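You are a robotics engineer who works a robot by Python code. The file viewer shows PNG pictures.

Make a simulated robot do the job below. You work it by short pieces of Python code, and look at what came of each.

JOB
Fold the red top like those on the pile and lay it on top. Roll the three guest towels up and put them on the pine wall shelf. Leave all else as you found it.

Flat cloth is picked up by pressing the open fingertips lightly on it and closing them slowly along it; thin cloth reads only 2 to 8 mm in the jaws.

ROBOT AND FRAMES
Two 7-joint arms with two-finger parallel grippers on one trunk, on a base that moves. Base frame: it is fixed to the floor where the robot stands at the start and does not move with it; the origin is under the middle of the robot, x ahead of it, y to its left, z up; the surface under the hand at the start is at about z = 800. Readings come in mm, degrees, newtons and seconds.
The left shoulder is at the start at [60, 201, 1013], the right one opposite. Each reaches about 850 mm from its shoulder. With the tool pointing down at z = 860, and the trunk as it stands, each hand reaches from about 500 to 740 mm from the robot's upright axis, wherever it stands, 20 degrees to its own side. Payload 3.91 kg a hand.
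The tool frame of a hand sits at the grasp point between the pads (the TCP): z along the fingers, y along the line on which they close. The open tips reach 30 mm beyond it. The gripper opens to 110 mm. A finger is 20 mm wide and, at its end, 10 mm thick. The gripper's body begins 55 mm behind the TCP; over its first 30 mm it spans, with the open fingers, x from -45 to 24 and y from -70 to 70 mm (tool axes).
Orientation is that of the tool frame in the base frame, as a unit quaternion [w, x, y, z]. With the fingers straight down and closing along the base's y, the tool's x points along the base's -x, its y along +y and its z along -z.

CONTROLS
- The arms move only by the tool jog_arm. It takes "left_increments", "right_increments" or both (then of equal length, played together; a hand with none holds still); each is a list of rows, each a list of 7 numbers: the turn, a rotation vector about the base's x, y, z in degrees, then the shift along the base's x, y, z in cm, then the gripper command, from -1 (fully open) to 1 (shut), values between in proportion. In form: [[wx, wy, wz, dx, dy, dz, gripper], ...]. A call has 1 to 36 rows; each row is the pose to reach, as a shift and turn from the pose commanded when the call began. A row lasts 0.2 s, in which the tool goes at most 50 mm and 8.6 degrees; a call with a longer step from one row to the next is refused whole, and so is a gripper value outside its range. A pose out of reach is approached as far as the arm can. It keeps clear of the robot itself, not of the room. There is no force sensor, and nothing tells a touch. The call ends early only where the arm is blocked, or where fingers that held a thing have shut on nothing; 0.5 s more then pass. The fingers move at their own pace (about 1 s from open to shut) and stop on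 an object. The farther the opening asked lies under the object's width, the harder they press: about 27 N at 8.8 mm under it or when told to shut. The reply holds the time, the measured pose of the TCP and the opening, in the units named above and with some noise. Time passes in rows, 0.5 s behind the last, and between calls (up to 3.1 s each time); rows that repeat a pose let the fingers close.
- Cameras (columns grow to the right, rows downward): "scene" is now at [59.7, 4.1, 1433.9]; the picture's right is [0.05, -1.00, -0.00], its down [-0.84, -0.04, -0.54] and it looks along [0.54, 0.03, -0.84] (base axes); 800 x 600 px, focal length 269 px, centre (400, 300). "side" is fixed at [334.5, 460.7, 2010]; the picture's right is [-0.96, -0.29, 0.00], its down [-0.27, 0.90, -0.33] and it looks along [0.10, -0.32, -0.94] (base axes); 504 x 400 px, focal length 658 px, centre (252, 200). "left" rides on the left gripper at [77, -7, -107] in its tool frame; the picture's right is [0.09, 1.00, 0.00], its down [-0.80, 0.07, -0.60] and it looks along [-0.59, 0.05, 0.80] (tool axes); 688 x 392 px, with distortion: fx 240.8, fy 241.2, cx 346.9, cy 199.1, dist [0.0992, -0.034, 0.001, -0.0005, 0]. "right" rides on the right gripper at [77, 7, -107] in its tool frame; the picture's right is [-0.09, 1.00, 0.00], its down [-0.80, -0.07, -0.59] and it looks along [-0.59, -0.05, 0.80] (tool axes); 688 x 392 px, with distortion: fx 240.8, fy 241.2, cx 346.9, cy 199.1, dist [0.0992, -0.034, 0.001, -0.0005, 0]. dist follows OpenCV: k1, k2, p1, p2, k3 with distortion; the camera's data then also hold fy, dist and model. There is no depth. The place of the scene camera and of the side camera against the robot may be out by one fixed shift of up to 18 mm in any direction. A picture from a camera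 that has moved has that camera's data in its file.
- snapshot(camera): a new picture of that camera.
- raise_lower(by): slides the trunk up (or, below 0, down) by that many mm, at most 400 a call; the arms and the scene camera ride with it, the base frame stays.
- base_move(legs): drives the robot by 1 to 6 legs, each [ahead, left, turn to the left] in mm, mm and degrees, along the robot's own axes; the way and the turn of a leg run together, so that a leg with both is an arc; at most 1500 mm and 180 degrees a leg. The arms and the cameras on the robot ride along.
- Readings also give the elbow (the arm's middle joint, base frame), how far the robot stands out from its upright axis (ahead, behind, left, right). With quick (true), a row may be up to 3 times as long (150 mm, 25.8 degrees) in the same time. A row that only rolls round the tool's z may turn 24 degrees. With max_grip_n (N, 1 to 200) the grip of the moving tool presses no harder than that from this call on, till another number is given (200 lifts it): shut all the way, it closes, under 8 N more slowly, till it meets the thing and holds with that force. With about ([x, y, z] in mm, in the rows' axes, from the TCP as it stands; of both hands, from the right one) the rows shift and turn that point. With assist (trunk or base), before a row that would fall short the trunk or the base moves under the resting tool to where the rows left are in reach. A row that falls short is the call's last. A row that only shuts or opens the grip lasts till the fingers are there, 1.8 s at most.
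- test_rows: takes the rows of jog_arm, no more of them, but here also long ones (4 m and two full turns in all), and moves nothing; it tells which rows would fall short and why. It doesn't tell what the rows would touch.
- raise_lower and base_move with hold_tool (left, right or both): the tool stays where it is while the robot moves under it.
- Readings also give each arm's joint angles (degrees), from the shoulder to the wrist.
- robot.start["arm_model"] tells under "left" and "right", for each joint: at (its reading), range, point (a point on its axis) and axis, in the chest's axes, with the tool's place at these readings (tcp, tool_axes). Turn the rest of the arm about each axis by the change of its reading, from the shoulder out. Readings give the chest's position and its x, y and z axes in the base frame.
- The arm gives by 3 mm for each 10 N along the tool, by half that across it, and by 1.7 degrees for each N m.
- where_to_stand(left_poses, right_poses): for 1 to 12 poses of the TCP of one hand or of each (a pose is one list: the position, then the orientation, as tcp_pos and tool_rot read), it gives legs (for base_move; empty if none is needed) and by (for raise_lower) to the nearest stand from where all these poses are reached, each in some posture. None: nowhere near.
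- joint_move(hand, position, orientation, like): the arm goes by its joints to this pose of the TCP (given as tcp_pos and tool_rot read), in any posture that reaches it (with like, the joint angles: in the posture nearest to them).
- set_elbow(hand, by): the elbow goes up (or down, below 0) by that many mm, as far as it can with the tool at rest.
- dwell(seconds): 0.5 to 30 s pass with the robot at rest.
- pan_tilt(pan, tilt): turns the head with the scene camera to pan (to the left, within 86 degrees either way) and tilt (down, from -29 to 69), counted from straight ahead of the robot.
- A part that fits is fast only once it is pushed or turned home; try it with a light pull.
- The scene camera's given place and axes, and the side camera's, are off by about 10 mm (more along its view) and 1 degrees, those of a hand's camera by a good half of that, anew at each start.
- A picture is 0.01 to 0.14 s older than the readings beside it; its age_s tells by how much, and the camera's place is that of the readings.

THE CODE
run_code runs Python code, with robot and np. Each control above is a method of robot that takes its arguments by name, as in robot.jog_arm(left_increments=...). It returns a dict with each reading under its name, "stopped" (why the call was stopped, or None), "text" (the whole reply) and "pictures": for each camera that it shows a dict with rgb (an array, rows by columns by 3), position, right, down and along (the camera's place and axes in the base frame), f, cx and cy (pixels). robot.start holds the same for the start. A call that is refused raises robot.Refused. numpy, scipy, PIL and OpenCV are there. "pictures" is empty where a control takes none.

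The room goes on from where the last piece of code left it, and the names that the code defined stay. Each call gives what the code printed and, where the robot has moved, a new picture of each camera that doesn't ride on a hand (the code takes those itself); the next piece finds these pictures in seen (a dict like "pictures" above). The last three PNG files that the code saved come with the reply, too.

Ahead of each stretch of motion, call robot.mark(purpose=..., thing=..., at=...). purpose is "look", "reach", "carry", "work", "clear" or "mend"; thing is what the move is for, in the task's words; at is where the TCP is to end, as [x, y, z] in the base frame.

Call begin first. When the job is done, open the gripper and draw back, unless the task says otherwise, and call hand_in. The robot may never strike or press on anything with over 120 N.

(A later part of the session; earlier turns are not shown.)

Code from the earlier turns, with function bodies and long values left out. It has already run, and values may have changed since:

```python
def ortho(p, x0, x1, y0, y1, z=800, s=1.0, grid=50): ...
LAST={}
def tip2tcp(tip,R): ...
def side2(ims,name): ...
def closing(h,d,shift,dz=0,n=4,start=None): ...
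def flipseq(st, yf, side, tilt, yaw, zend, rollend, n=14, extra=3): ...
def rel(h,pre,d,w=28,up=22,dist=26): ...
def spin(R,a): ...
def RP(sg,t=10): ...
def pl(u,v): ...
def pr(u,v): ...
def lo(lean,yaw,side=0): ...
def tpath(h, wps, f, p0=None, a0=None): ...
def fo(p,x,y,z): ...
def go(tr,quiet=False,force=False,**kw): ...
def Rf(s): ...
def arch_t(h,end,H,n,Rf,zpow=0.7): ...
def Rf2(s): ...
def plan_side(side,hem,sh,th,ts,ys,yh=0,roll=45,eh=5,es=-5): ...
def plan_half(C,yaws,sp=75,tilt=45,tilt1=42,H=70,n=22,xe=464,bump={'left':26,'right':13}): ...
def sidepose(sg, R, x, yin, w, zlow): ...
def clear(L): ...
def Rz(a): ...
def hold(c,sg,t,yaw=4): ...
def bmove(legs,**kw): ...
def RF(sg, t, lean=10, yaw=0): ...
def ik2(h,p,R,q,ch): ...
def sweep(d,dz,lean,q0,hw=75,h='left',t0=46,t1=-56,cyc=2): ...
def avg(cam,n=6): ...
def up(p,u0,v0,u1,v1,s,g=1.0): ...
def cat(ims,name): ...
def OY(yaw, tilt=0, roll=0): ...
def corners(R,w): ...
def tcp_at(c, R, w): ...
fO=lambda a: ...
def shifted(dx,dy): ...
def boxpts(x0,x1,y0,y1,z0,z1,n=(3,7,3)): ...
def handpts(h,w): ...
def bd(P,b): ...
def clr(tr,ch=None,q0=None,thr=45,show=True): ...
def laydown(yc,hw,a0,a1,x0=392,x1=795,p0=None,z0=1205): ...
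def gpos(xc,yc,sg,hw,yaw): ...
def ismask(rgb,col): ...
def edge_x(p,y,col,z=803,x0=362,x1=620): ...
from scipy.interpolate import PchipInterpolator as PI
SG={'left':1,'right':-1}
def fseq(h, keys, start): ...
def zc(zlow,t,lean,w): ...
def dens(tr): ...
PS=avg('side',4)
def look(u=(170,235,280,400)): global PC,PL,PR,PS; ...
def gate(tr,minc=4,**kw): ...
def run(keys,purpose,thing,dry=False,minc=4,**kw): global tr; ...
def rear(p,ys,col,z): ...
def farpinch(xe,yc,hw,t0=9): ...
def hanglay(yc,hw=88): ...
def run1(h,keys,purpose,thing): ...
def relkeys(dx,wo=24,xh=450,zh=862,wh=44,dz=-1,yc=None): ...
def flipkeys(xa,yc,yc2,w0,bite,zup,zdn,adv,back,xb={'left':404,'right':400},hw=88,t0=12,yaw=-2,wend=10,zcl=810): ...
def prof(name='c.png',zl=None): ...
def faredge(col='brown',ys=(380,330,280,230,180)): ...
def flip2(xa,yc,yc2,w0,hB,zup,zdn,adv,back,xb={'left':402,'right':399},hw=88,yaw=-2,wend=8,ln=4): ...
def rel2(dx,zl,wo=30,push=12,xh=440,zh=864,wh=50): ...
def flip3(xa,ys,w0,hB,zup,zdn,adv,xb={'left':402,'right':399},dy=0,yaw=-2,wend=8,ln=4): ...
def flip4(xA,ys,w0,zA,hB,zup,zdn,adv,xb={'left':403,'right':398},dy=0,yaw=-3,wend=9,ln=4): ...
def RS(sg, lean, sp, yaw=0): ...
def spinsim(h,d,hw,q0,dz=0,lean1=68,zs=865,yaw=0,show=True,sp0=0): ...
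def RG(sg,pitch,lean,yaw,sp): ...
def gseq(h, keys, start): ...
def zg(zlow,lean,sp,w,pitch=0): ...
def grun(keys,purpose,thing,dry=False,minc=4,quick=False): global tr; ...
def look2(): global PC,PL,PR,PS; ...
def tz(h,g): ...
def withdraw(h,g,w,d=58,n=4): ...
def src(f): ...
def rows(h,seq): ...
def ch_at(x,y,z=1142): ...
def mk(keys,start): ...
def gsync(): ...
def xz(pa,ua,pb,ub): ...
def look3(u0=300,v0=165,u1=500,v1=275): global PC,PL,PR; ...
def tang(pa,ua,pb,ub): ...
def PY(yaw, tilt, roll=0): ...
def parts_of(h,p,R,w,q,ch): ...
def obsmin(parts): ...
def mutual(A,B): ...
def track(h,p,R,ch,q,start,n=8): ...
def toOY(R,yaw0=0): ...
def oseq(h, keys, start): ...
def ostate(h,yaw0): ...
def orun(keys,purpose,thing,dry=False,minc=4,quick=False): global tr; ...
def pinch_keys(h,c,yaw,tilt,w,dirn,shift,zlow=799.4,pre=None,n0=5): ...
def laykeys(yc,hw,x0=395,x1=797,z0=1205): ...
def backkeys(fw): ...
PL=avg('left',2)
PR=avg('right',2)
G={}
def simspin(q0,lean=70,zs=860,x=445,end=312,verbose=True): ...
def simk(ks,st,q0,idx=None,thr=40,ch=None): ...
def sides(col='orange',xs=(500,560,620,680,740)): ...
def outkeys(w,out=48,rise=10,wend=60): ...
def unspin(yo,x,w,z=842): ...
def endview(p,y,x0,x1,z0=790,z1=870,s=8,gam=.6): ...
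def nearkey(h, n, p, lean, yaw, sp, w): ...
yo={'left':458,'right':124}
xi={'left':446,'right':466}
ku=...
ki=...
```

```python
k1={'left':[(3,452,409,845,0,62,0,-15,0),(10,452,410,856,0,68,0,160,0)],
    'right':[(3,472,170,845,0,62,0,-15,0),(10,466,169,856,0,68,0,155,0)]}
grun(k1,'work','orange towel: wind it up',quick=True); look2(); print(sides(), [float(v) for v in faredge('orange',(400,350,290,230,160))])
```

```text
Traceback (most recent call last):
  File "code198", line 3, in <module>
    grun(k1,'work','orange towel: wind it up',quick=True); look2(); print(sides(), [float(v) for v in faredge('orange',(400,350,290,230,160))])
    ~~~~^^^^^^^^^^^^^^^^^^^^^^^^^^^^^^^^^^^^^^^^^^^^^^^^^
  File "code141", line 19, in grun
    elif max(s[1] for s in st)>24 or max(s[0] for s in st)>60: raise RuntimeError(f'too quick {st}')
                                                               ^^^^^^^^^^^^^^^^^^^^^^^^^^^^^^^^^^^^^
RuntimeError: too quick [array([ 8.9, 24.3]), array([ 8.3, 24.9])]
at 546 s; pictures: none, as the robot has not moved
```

```python
k1={'left':[(3,452,409,845,0,62,0,-10,0),(11,452,410,856,0,68,0,160,0)],
    'right':[(3,472,170,845,0,62,0,-10,0),(11,466,169,856,0,68,0,155,0)]}
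grun(k1,'work','orange towel: wind it up',quick=True); look2(); print(sides(), [float(v) for v in faredge('orange',(400,350,290,230,160))])
```

```text
left 14 rows {'table': (10, 'cam', 1)} err 0.0 lim (39, 0, 2) min|q6| 47 q [ 52.  53.  43. 106.  17.  48.  39.]
right 14 rows {'table': (10, 'cam', 1)} err 0.0 lim (51, 0, 4) min|q6| 51 q [ 43.  47.  26. 101.  30.  58.  23.]
mutual (268, 'fing', 'fing', 0)
left [451.5, 438.2, 867.4] off [-0.5  0.4  0.2] rot 0.1 w 3.0 q [ 52.  53.  43. 106.  17.  48.  39.] elb [249.0, 776.0, 1133.0]
right [466.3, 142.6, 866.6] off [ 0.3  1.4 -0.6] rot 0.3 w 2.7 q [ 42.  47.  26. 101.  31.  58.  22.] elb [269.0, -131.0, 1173.0]
t 548.8 stopped None chest [27.7, 304.9, 1012.3]
[(500.0, 135.0, 435.0), (560.0, 132.0, 428.0), (620.0, 125.0, 424.0), (680.0, 119.0, 422.0), None] [702.0, 695.0, 694.0, 687.0, 691.0]
at 549 s; pictures: scene, side, a.png, b.png
```

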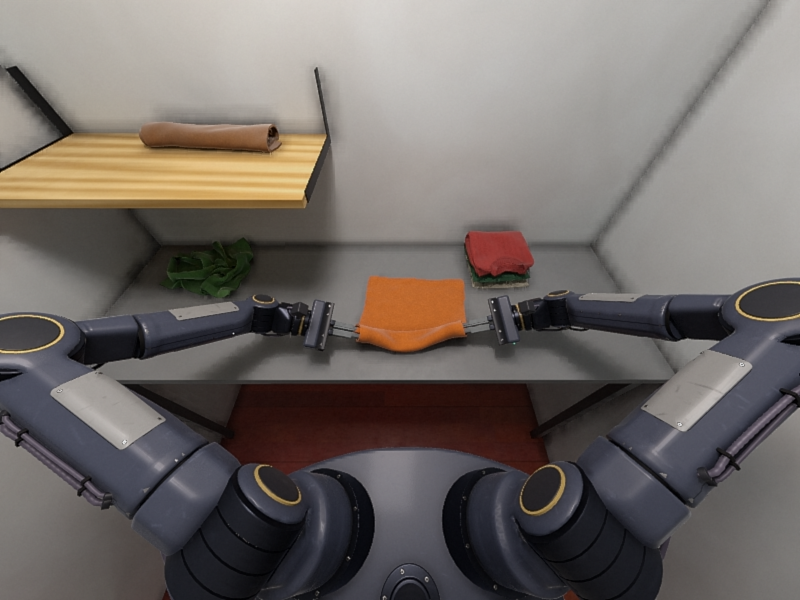

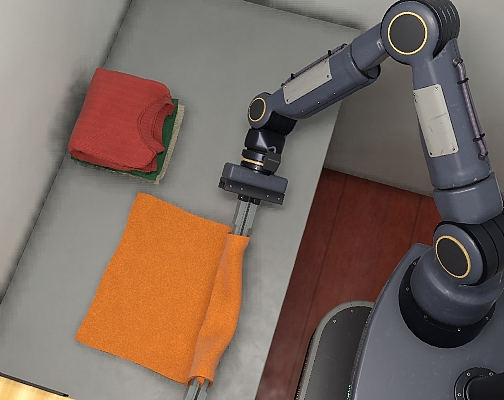

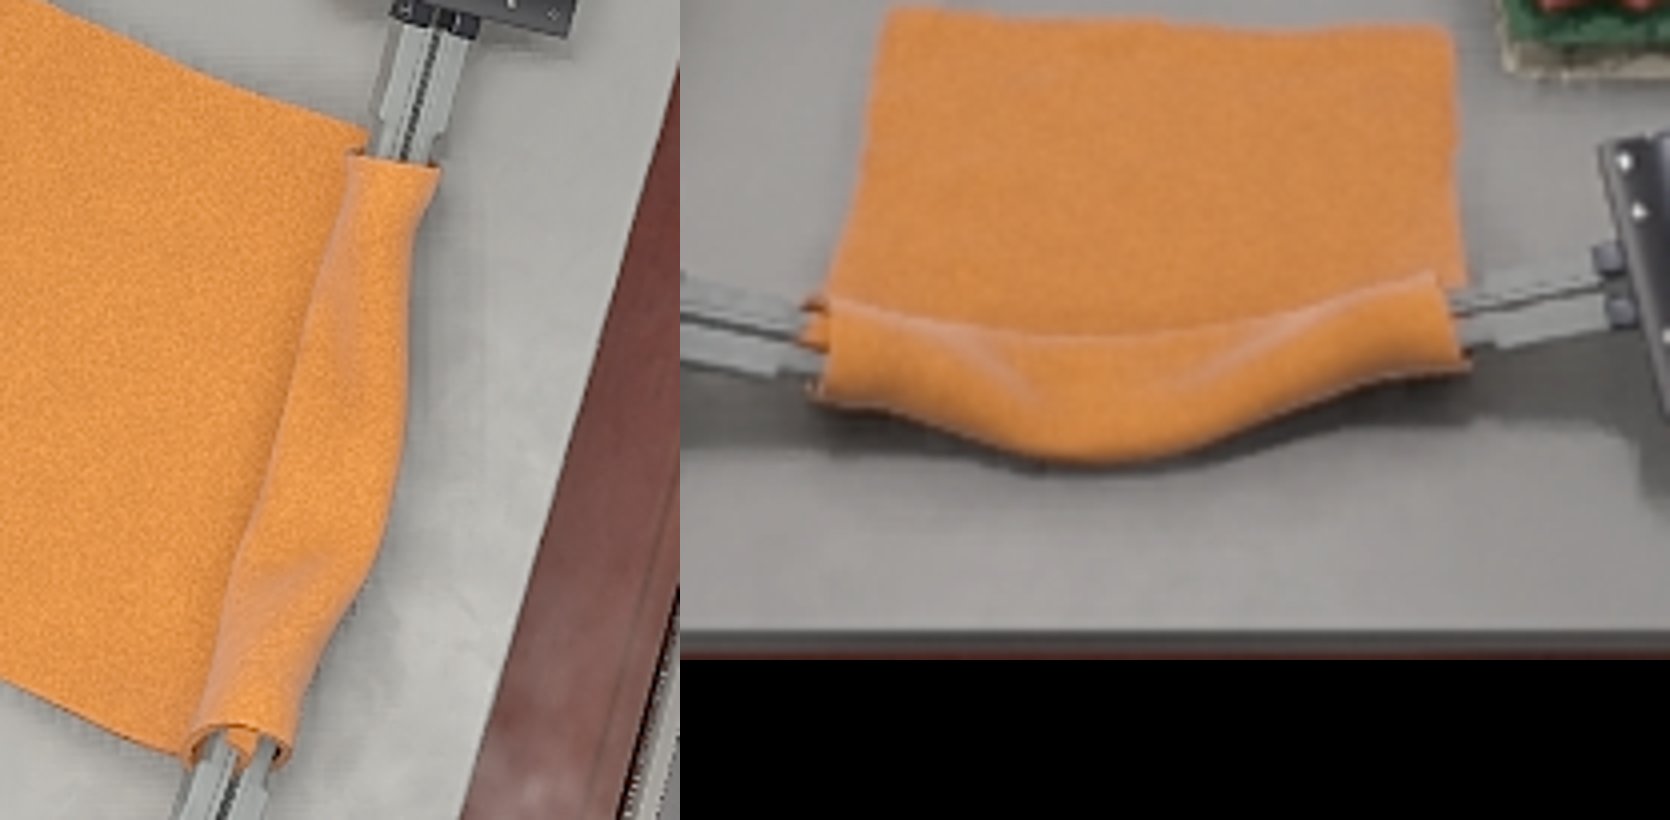

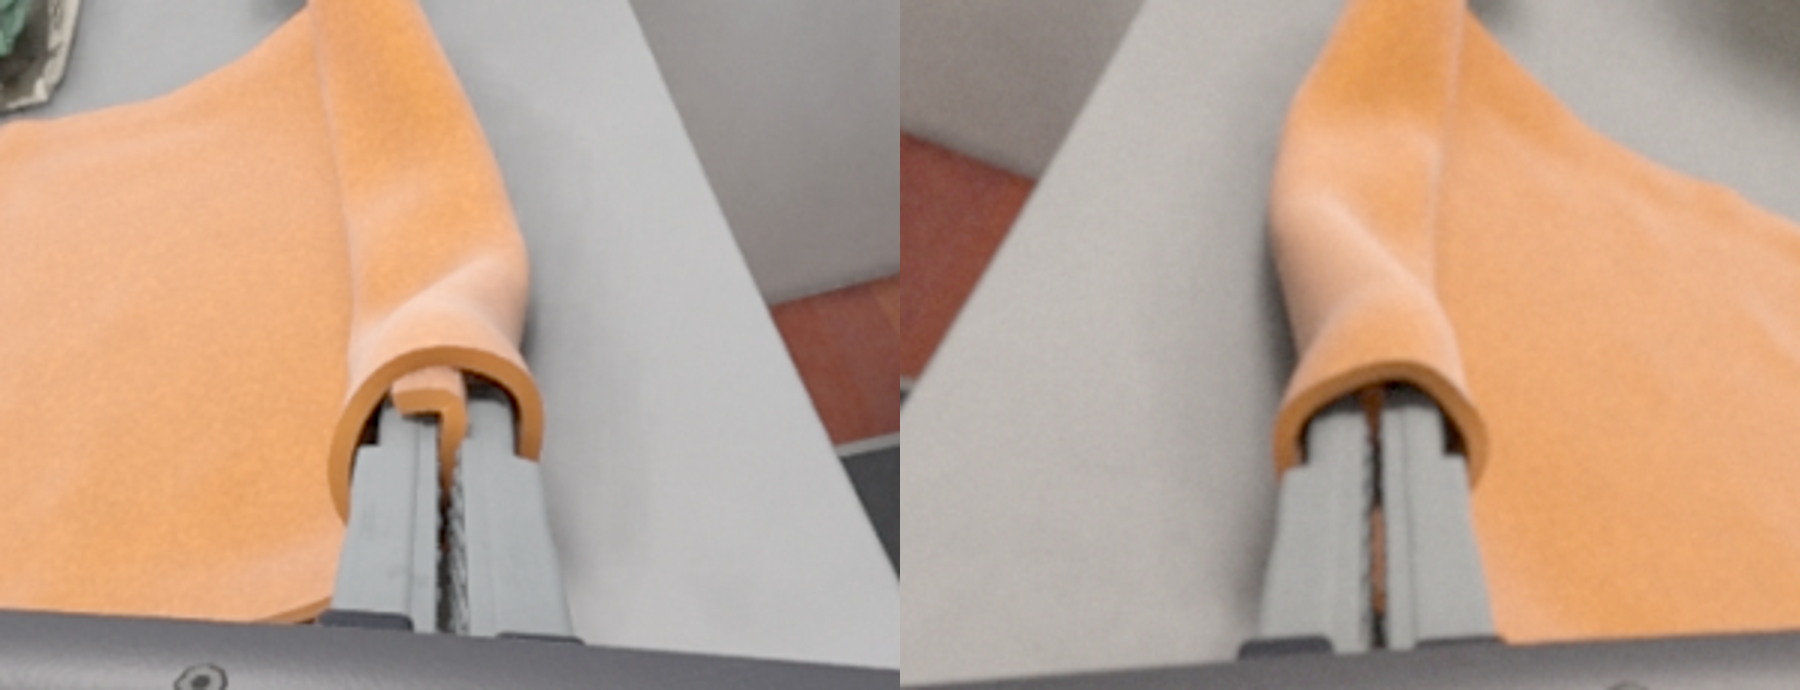

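```python
k2={'left':[(7,454,412,857,0,69,0,278,0),(2,456,411,851,0,66,6,304,0),(4,454,410,822,0,54,19,319,0)],
    'right':[(7,460,166,857,0,69,0,240,0),(2,461,166,851,0,66,-2,258,0),(4,460,167,824,0,55,-6,268,0)]}
grun(k2,'work','orange towel: wind it up',quick=True); look2(); print(sides(xs=(500,540,580,620)), [float(v) for v in faredge('orange',(400,350,290,230,160))])
```

```text
left 13 rows {'table': (10, 'body', 3)} err 0.0 lim (3, 11, 7) min|q6| 33 q [ 26.  38.  10. 121.  64.  33. 169.]
right 13 rows {'table': (10, 'body', 6)} err 0.0 lim (43, 12, 4) min|q6| 51 q [ 21.  40.  -1. 109.  47.  51. 125.]
mutual (269, 'fing', 'fing', 12)
left [445.8, 433.8, 839.5] off [-0.3  0.9 -0.1] rot 0.2 w 3.0 q [ 24.  38.   8. 121.  64.  34. 168.] elb [272.0, 679.0, 1236.0]
right [457.3, 143.8, 840.6] off [-0.1  1.2 -0.6] rot 0.1 w 2.7 q [ 21.  40.  -1. 109.  47.  51. 124.] elb [289.0, -56.0, 1231.0]
t 552.1 stopped None chest [27.6, 304.7, 1012.7]
[(500.0, 137.0, 426.0), (540.0, 132.0, 425.0), (580.0, 125.0, 426.0), (620.0, 120.0, 426.0)] [645.0, 643.0, 644.0, 640.0, 646.0]
at 552 s; pictures: scene, side, a.png, b.png
```

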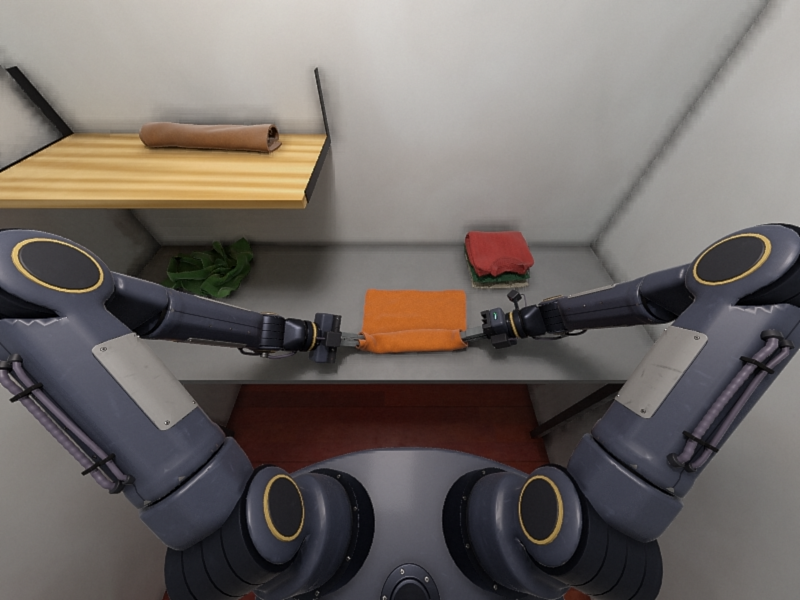

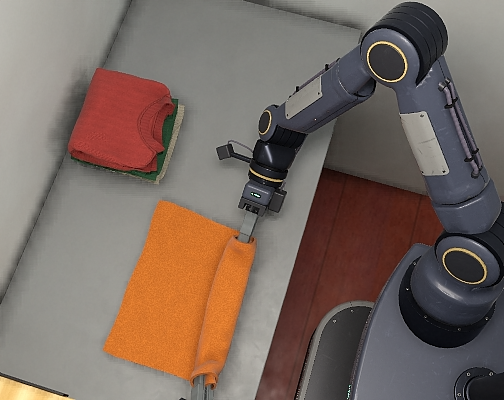

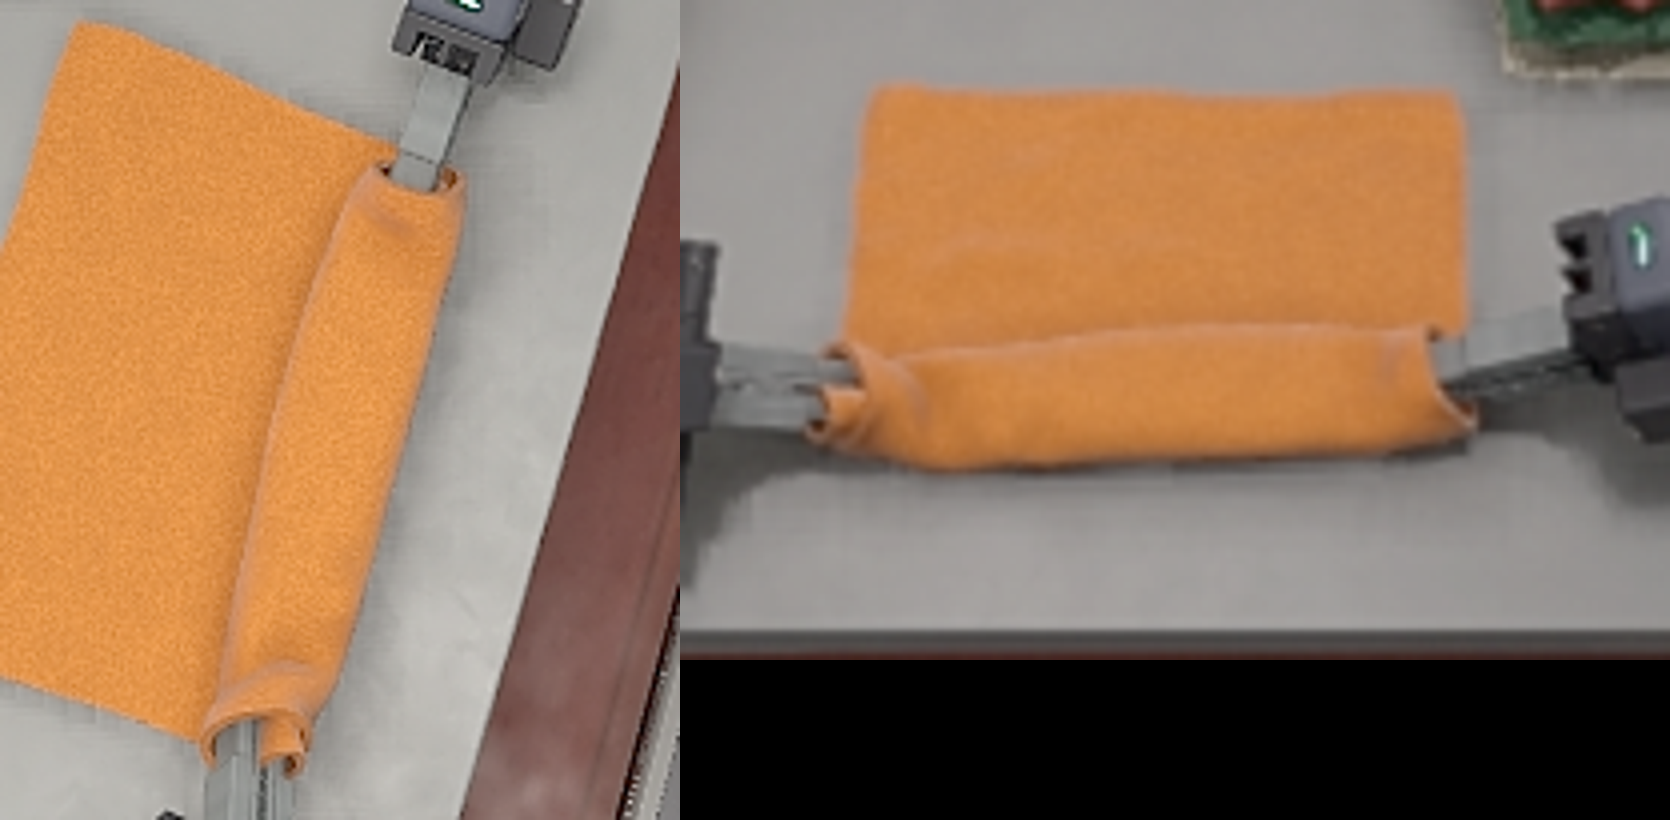

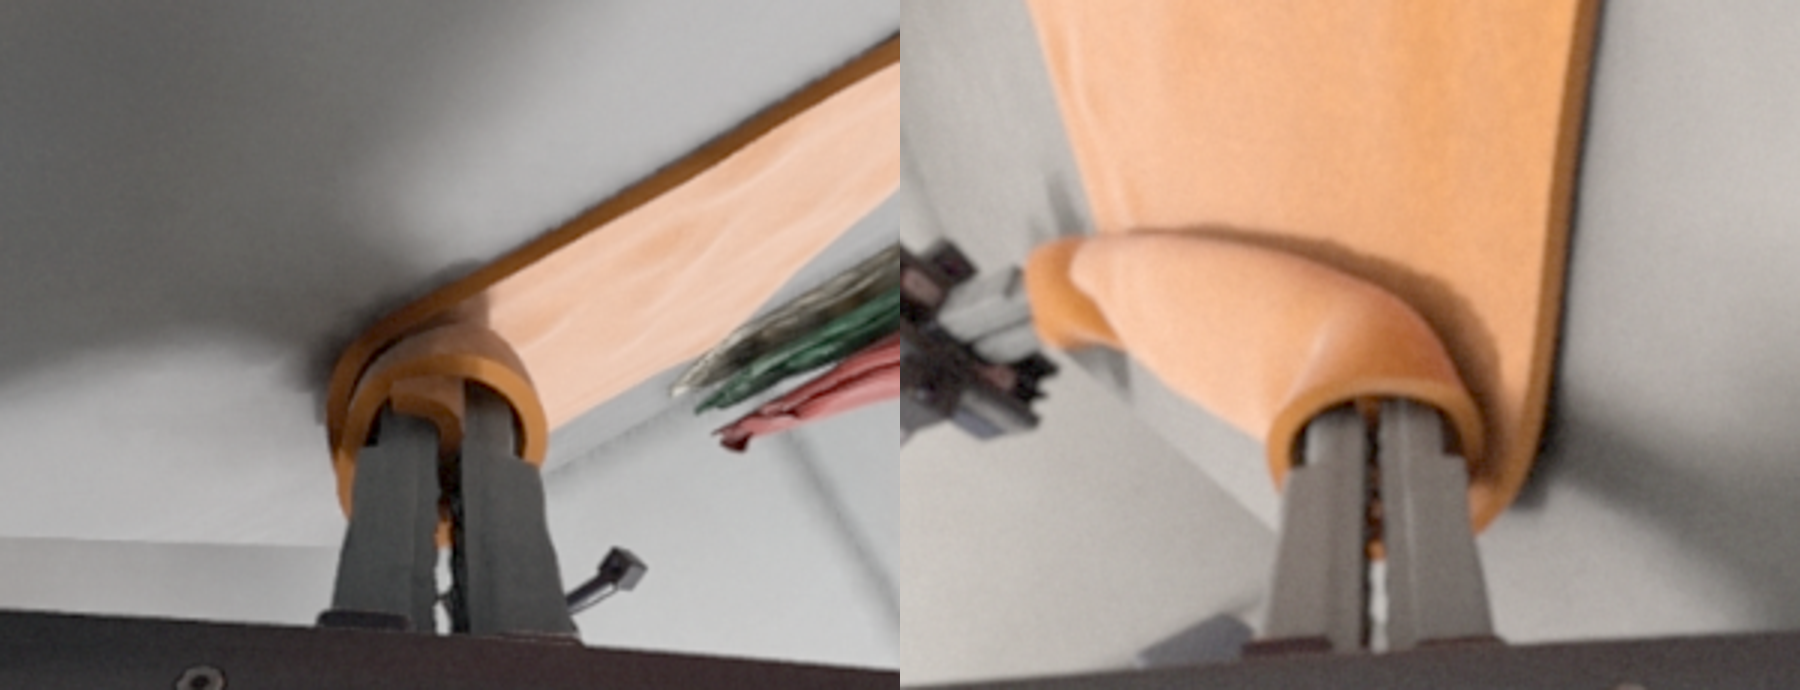

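```python
WMIN=12.5
def gseq(h,keys,start):
    T=np.cumsum([0]+[k[0] for k in keys]); A=np.array([start]+[k[1:] for k in keys],float)
    t=np.arange(1,T[-1]+1); B=PI(T,A[:,:7])(t); W=np.interp(t,T,A[:,7]); out=[]
    for b,w in zip(B,W):
        R=RG(SG[h],*b[3:7]); out.append((tip2tcp(b[:3],R),R,0. if w<WMIN else float(w)))
    return out,list(A[-1])
def outkeys(w,out=50,rise=10):
    k={}
    for h,sg in SG.items():
        x,y,z,pt,ln,yw,sp,_=G[h]
        k[h]=[(1,x,y,z,pt,ln,yw,sp,w),(3,x,y,z+1,pt,ln,yw,sp,w),(4,x-4,y+sg*out,z+rise+2,pt,ln,yw*.9,sp-5,w)]
    return k
WMIN=5; grun(outkeys(7.5),'clear','orange towel',quick=True); WMIN=12.5
look2(); side2([endview(PL,432,400,510),endview(PR,142,410,520)],'b.png')
```

```text
left 8 rows {'table': (16, 'cam', 0)} err 0.0 lim (3, 7, 7) min|q6| 33 q [ 27.  34.   3. 117.  54.  43. 169.]
right 8 rows {'table': (14, 'body', 0)} err 0.0 lim (43, 0, 4) min|q6| 51 q [ 25.  37.  -3. 105.  42.  59. 121.]
mutual (268, 'fing', 'fing', 3)
left [442.0, 484.6, 851.6] off [-0.9  1.4 -0. ] rot 0.3 w 7.6 q [ 28.  34.   4. 117.  52.  43. 170.] elb [249.0, 686.0, 1247.0]
right [454.3, 93.6, 852.9] off [ 0.6  1.1 -0.3] rot 0.3 w 7.2 q [ 25.  37.  -4. 105.  42.  59. 121.] elb [272.0, -68.0, 1236.1]
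t 559.5 stopped None chest [27.5, 304.8, 1012.3]
at 560 s; pictures: scene, side, a.png, b.png
```

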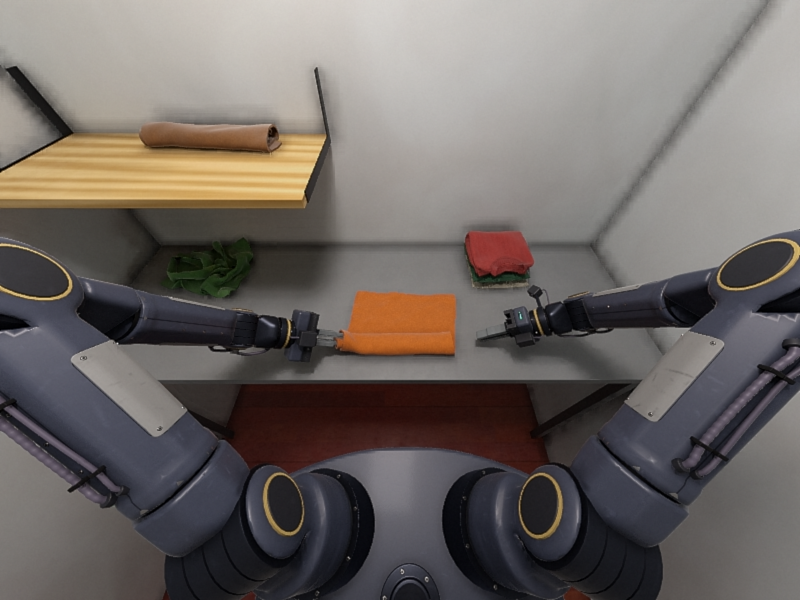

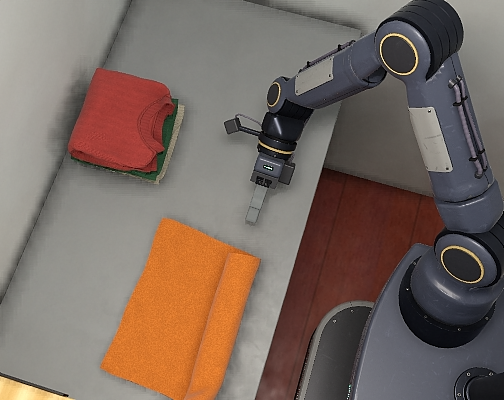

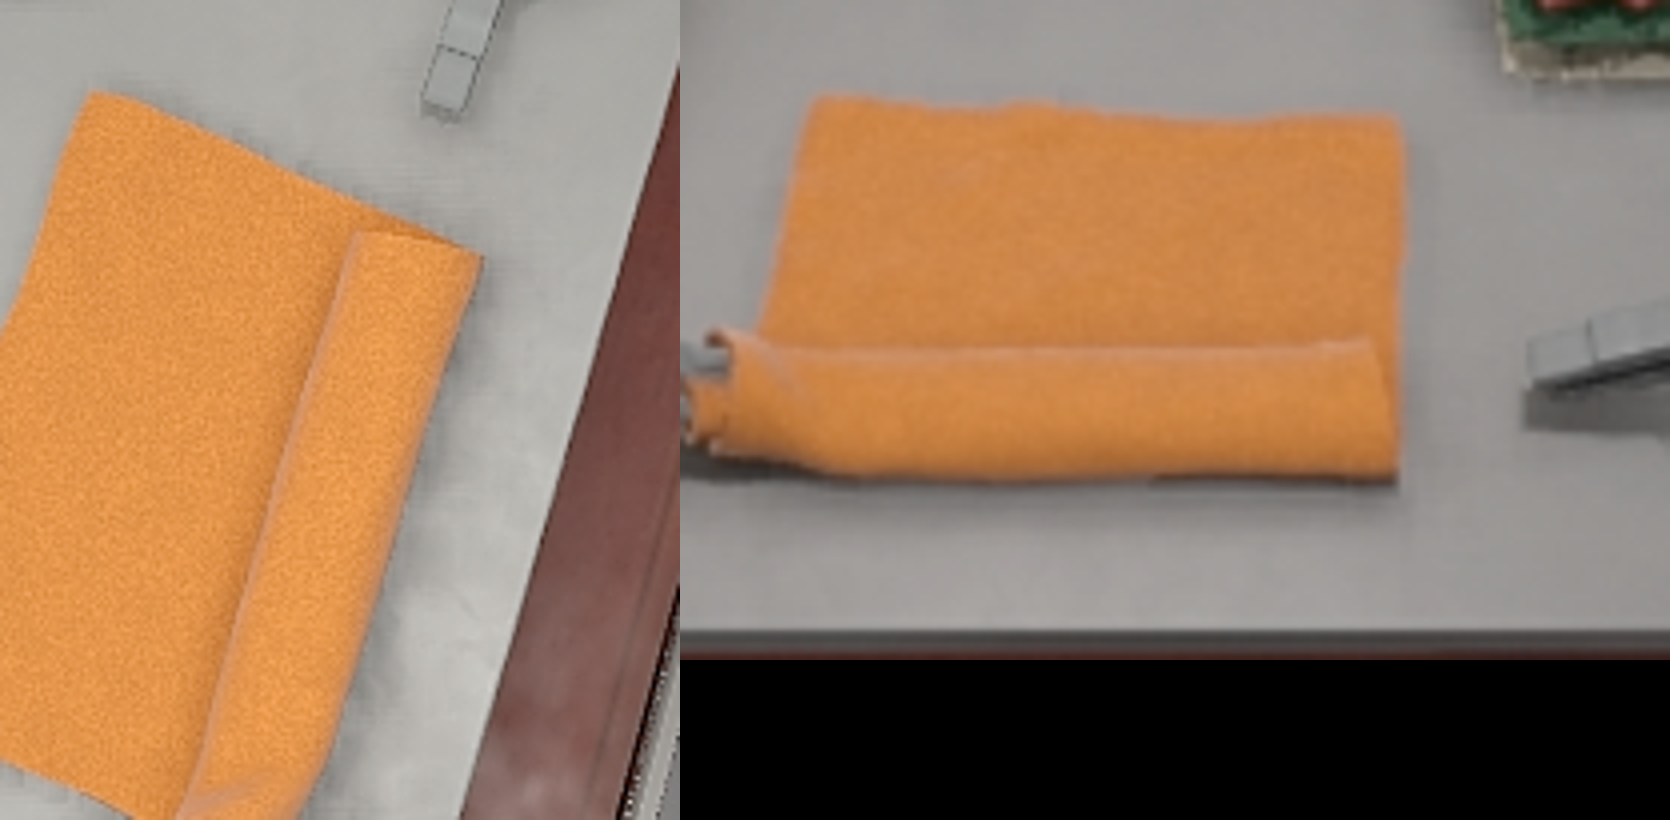

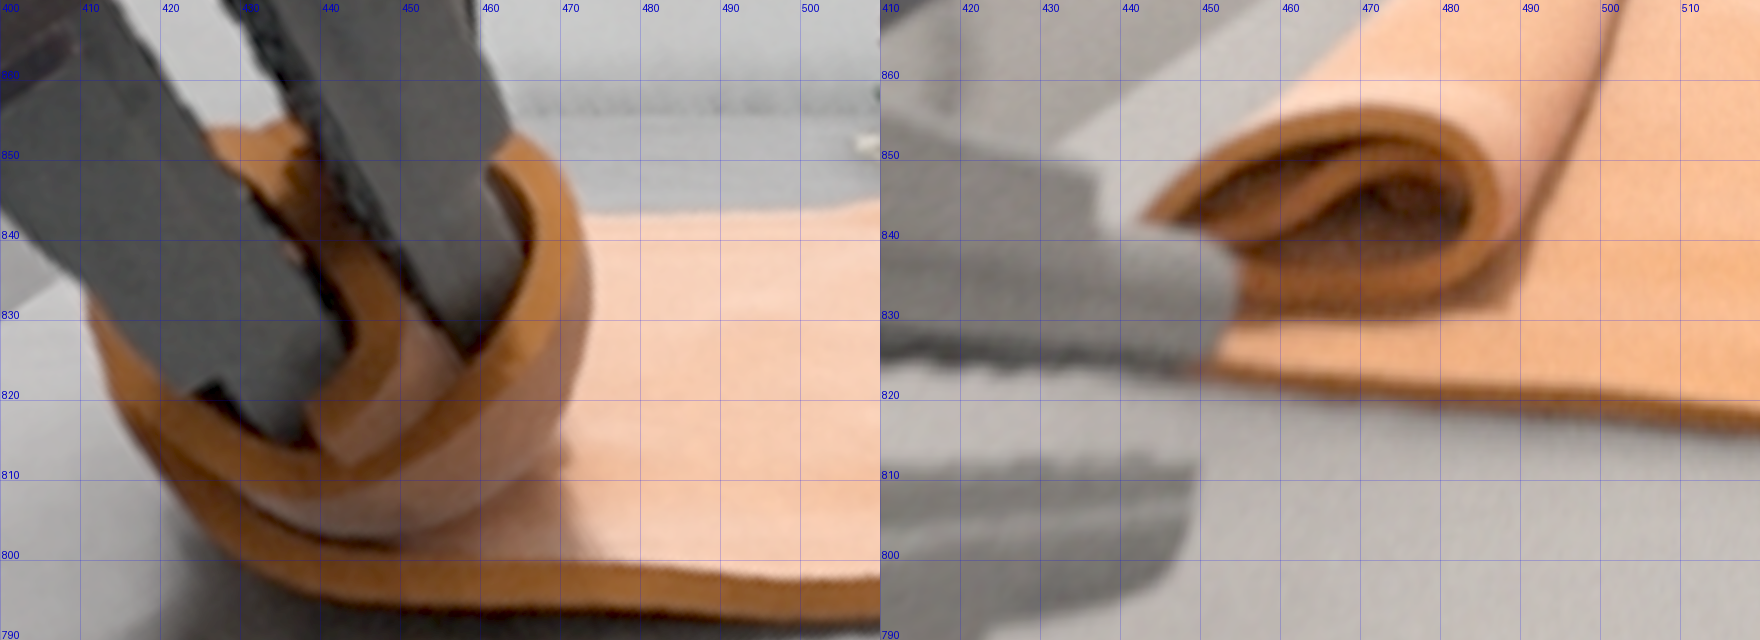

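```python
print(sides(xs=(500,540,580,620)), [float(v) for v in faredge('orange',(430,380,330,280,220))])
side2([ortho(PS,400,520,150,500,z=820,s=4,grid=20)],'a.png')
side2([endview(PR,186,410,520),endview(PR,194,410,520)],'b.png')
```

```text
[(500.0, 168.0, 465.0), (540.0, 161.0, 459.0), (580.0, 157.0, 457.0), (620.0, 154.0, 456.0)] [638.0, 632.0, 633.0, 628.0, 626.0]
at 560 s; pictures: a.png, b.png
```

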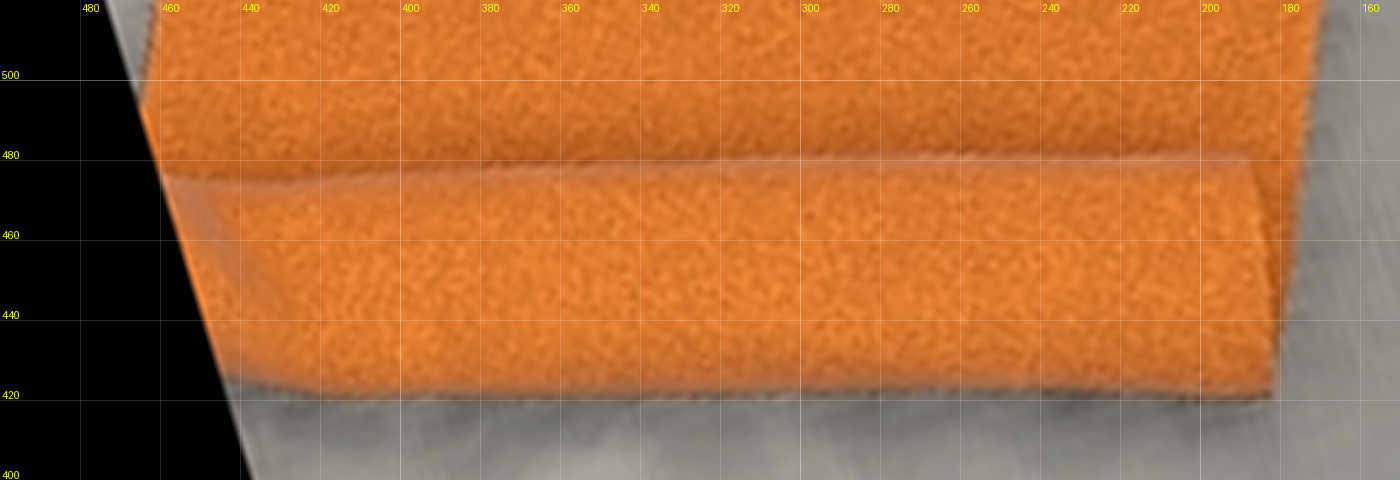

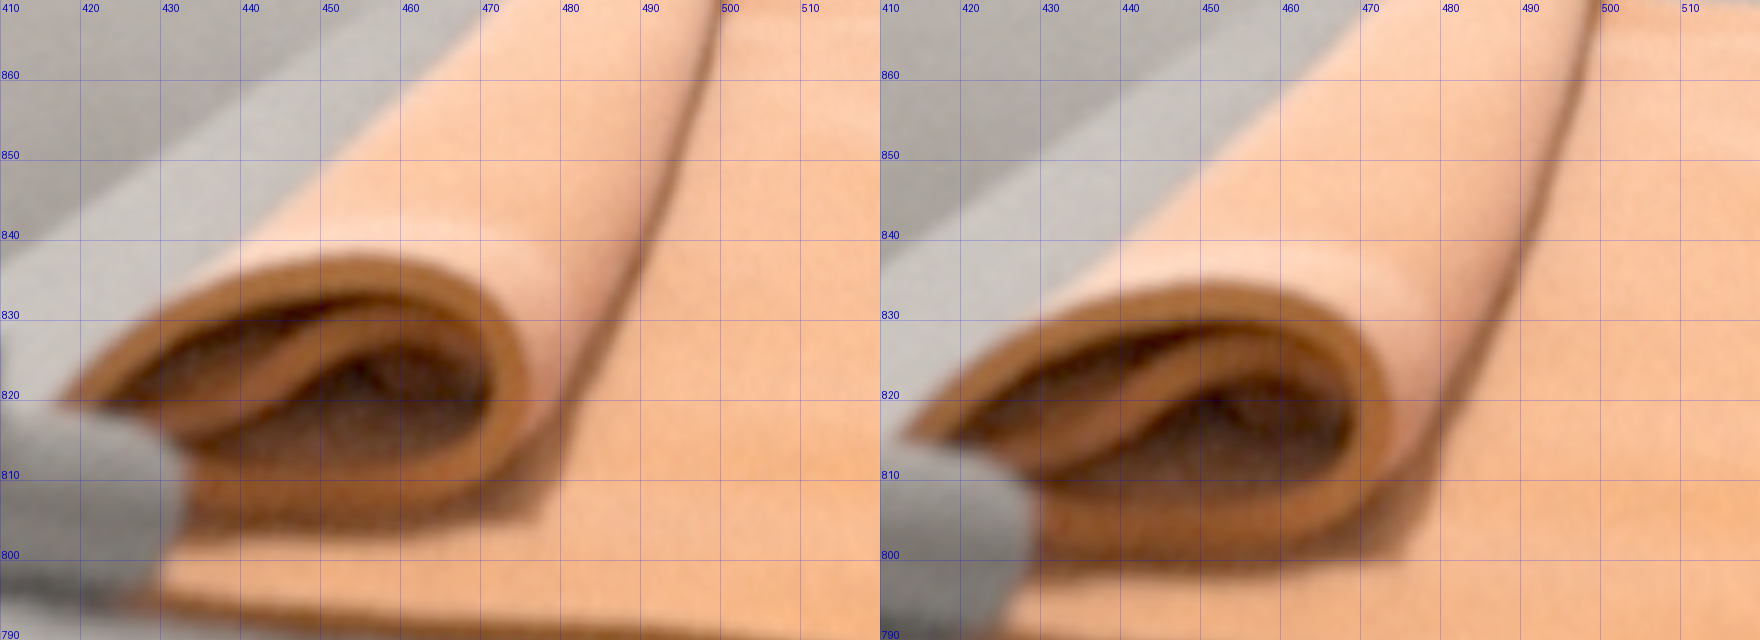

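```python
kr=[(4,458,124,842,0,55,-2,200,14),(12,460,146,846,0,53,0,-30,20),nearkey('right',4,[460,170,822],54,0,-80,22)]
grun({'right':kr},'reach','orange towel: right end of the roll',quick=True)
PR=avg('right',3); cat([up(PR,230,50,450,230,4,.6),endview(PR,186,410,520)],'b.png')
```

```text
right 20 rows {'table': (20, 'body', 0)} err 0.0 lim (20, 19, 7) min|q6| 51 q [  65.   71.   73.  105.  -40.   54. -152.]
left [441.8, 483.9, 851.7] off [-1.1  0.7  0.1] rot 0.2 w 7.6 q [ 28.  33.   4. 118.  53.  43. 170.] elb [249.0, 686.0, 1247.0]
right [463.0, 156.4, 852.4] off [0.2 1.4 0. ] rot 0.2 w 23.2 q [  65.   70.   73.  106.  -40.   54. -152.] elb [224.0, -205.0, 1021.0]
t 564.1 stopped None chest [27.3, 304.6, 1011.6]
at 564 s; pictures: scene, side, b.png
```

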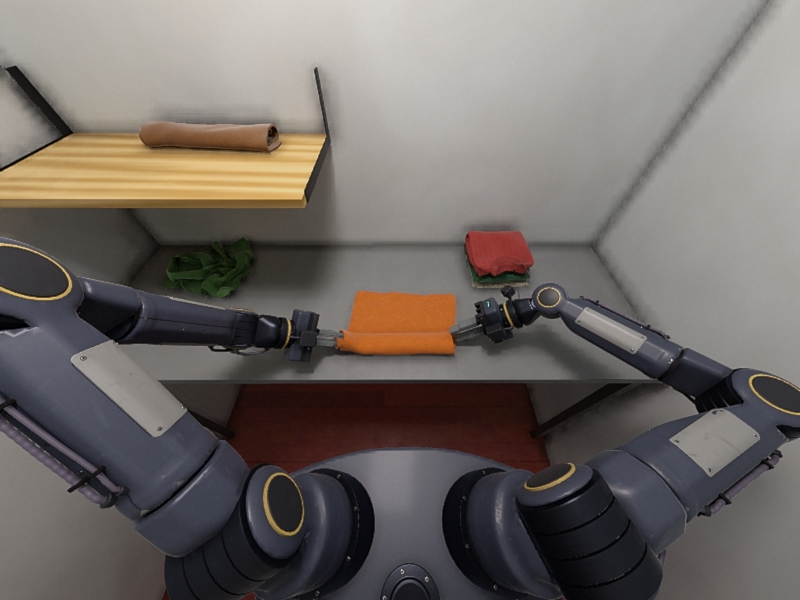

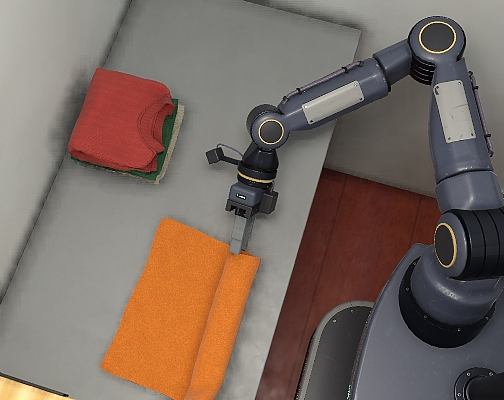

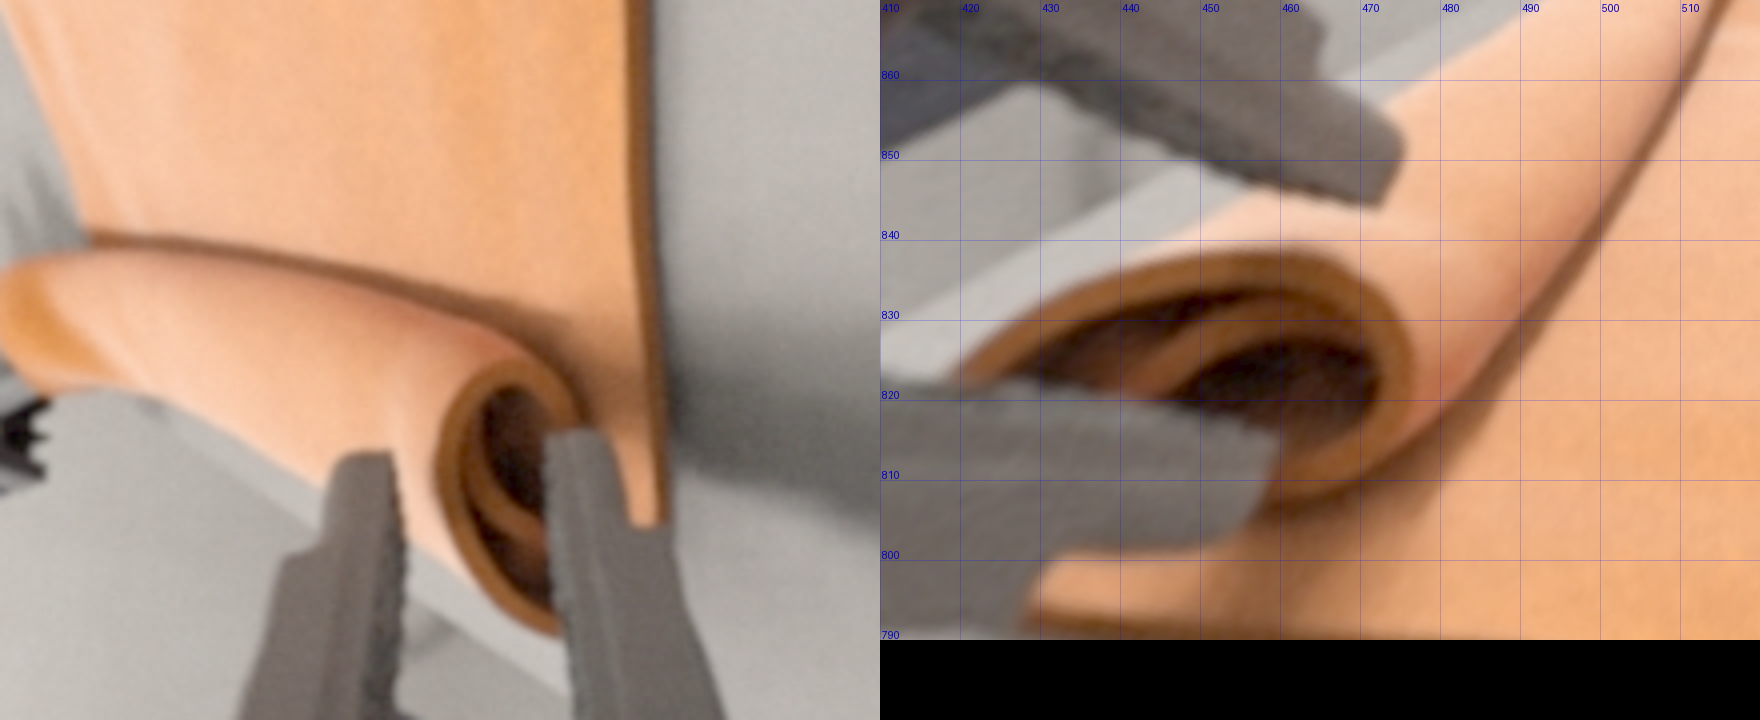

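```python
kr=[nearkey('right',2,[459,188,819],54,0,-80,22),nearkey('right',3,[459,212,816],54,0,-70,22),(3,465,217,826,0,54,0,-42,12),(2,465,217,826,0,54,0,-42,0)]
grun({'right':kr},'reach','orange towel: right end of the roll',quick=True)
look2()
```

```text
right 10 rows {'table': (18, 'body', 4)} err 0.0 lim (21, 0, 7) min|q6| 43 q [  56.   65.   63.  107.  -31.   43. -119.]
left [441.8, 484.1, 851.7] off [-1.1  0.9  0.1] rot 0.2 w 7.6 q [ 28.  33.   4. 118.  53.  43. 170.] elb [249.0, 686.0, 1247.0]
right [464.8, 193.6, 843.5] off [-0.2  0.9 -0.1] rot 0.2 w 4.2 q [  56.   64.   63.  107.  -31.   43. -119.] elb [256.0, -184.0, 1062.0]
t 566.2 stopped None chest [27.4, 304.8, 1011.6]
at 566 s; pictures: scene, side, a.png, b.png
```

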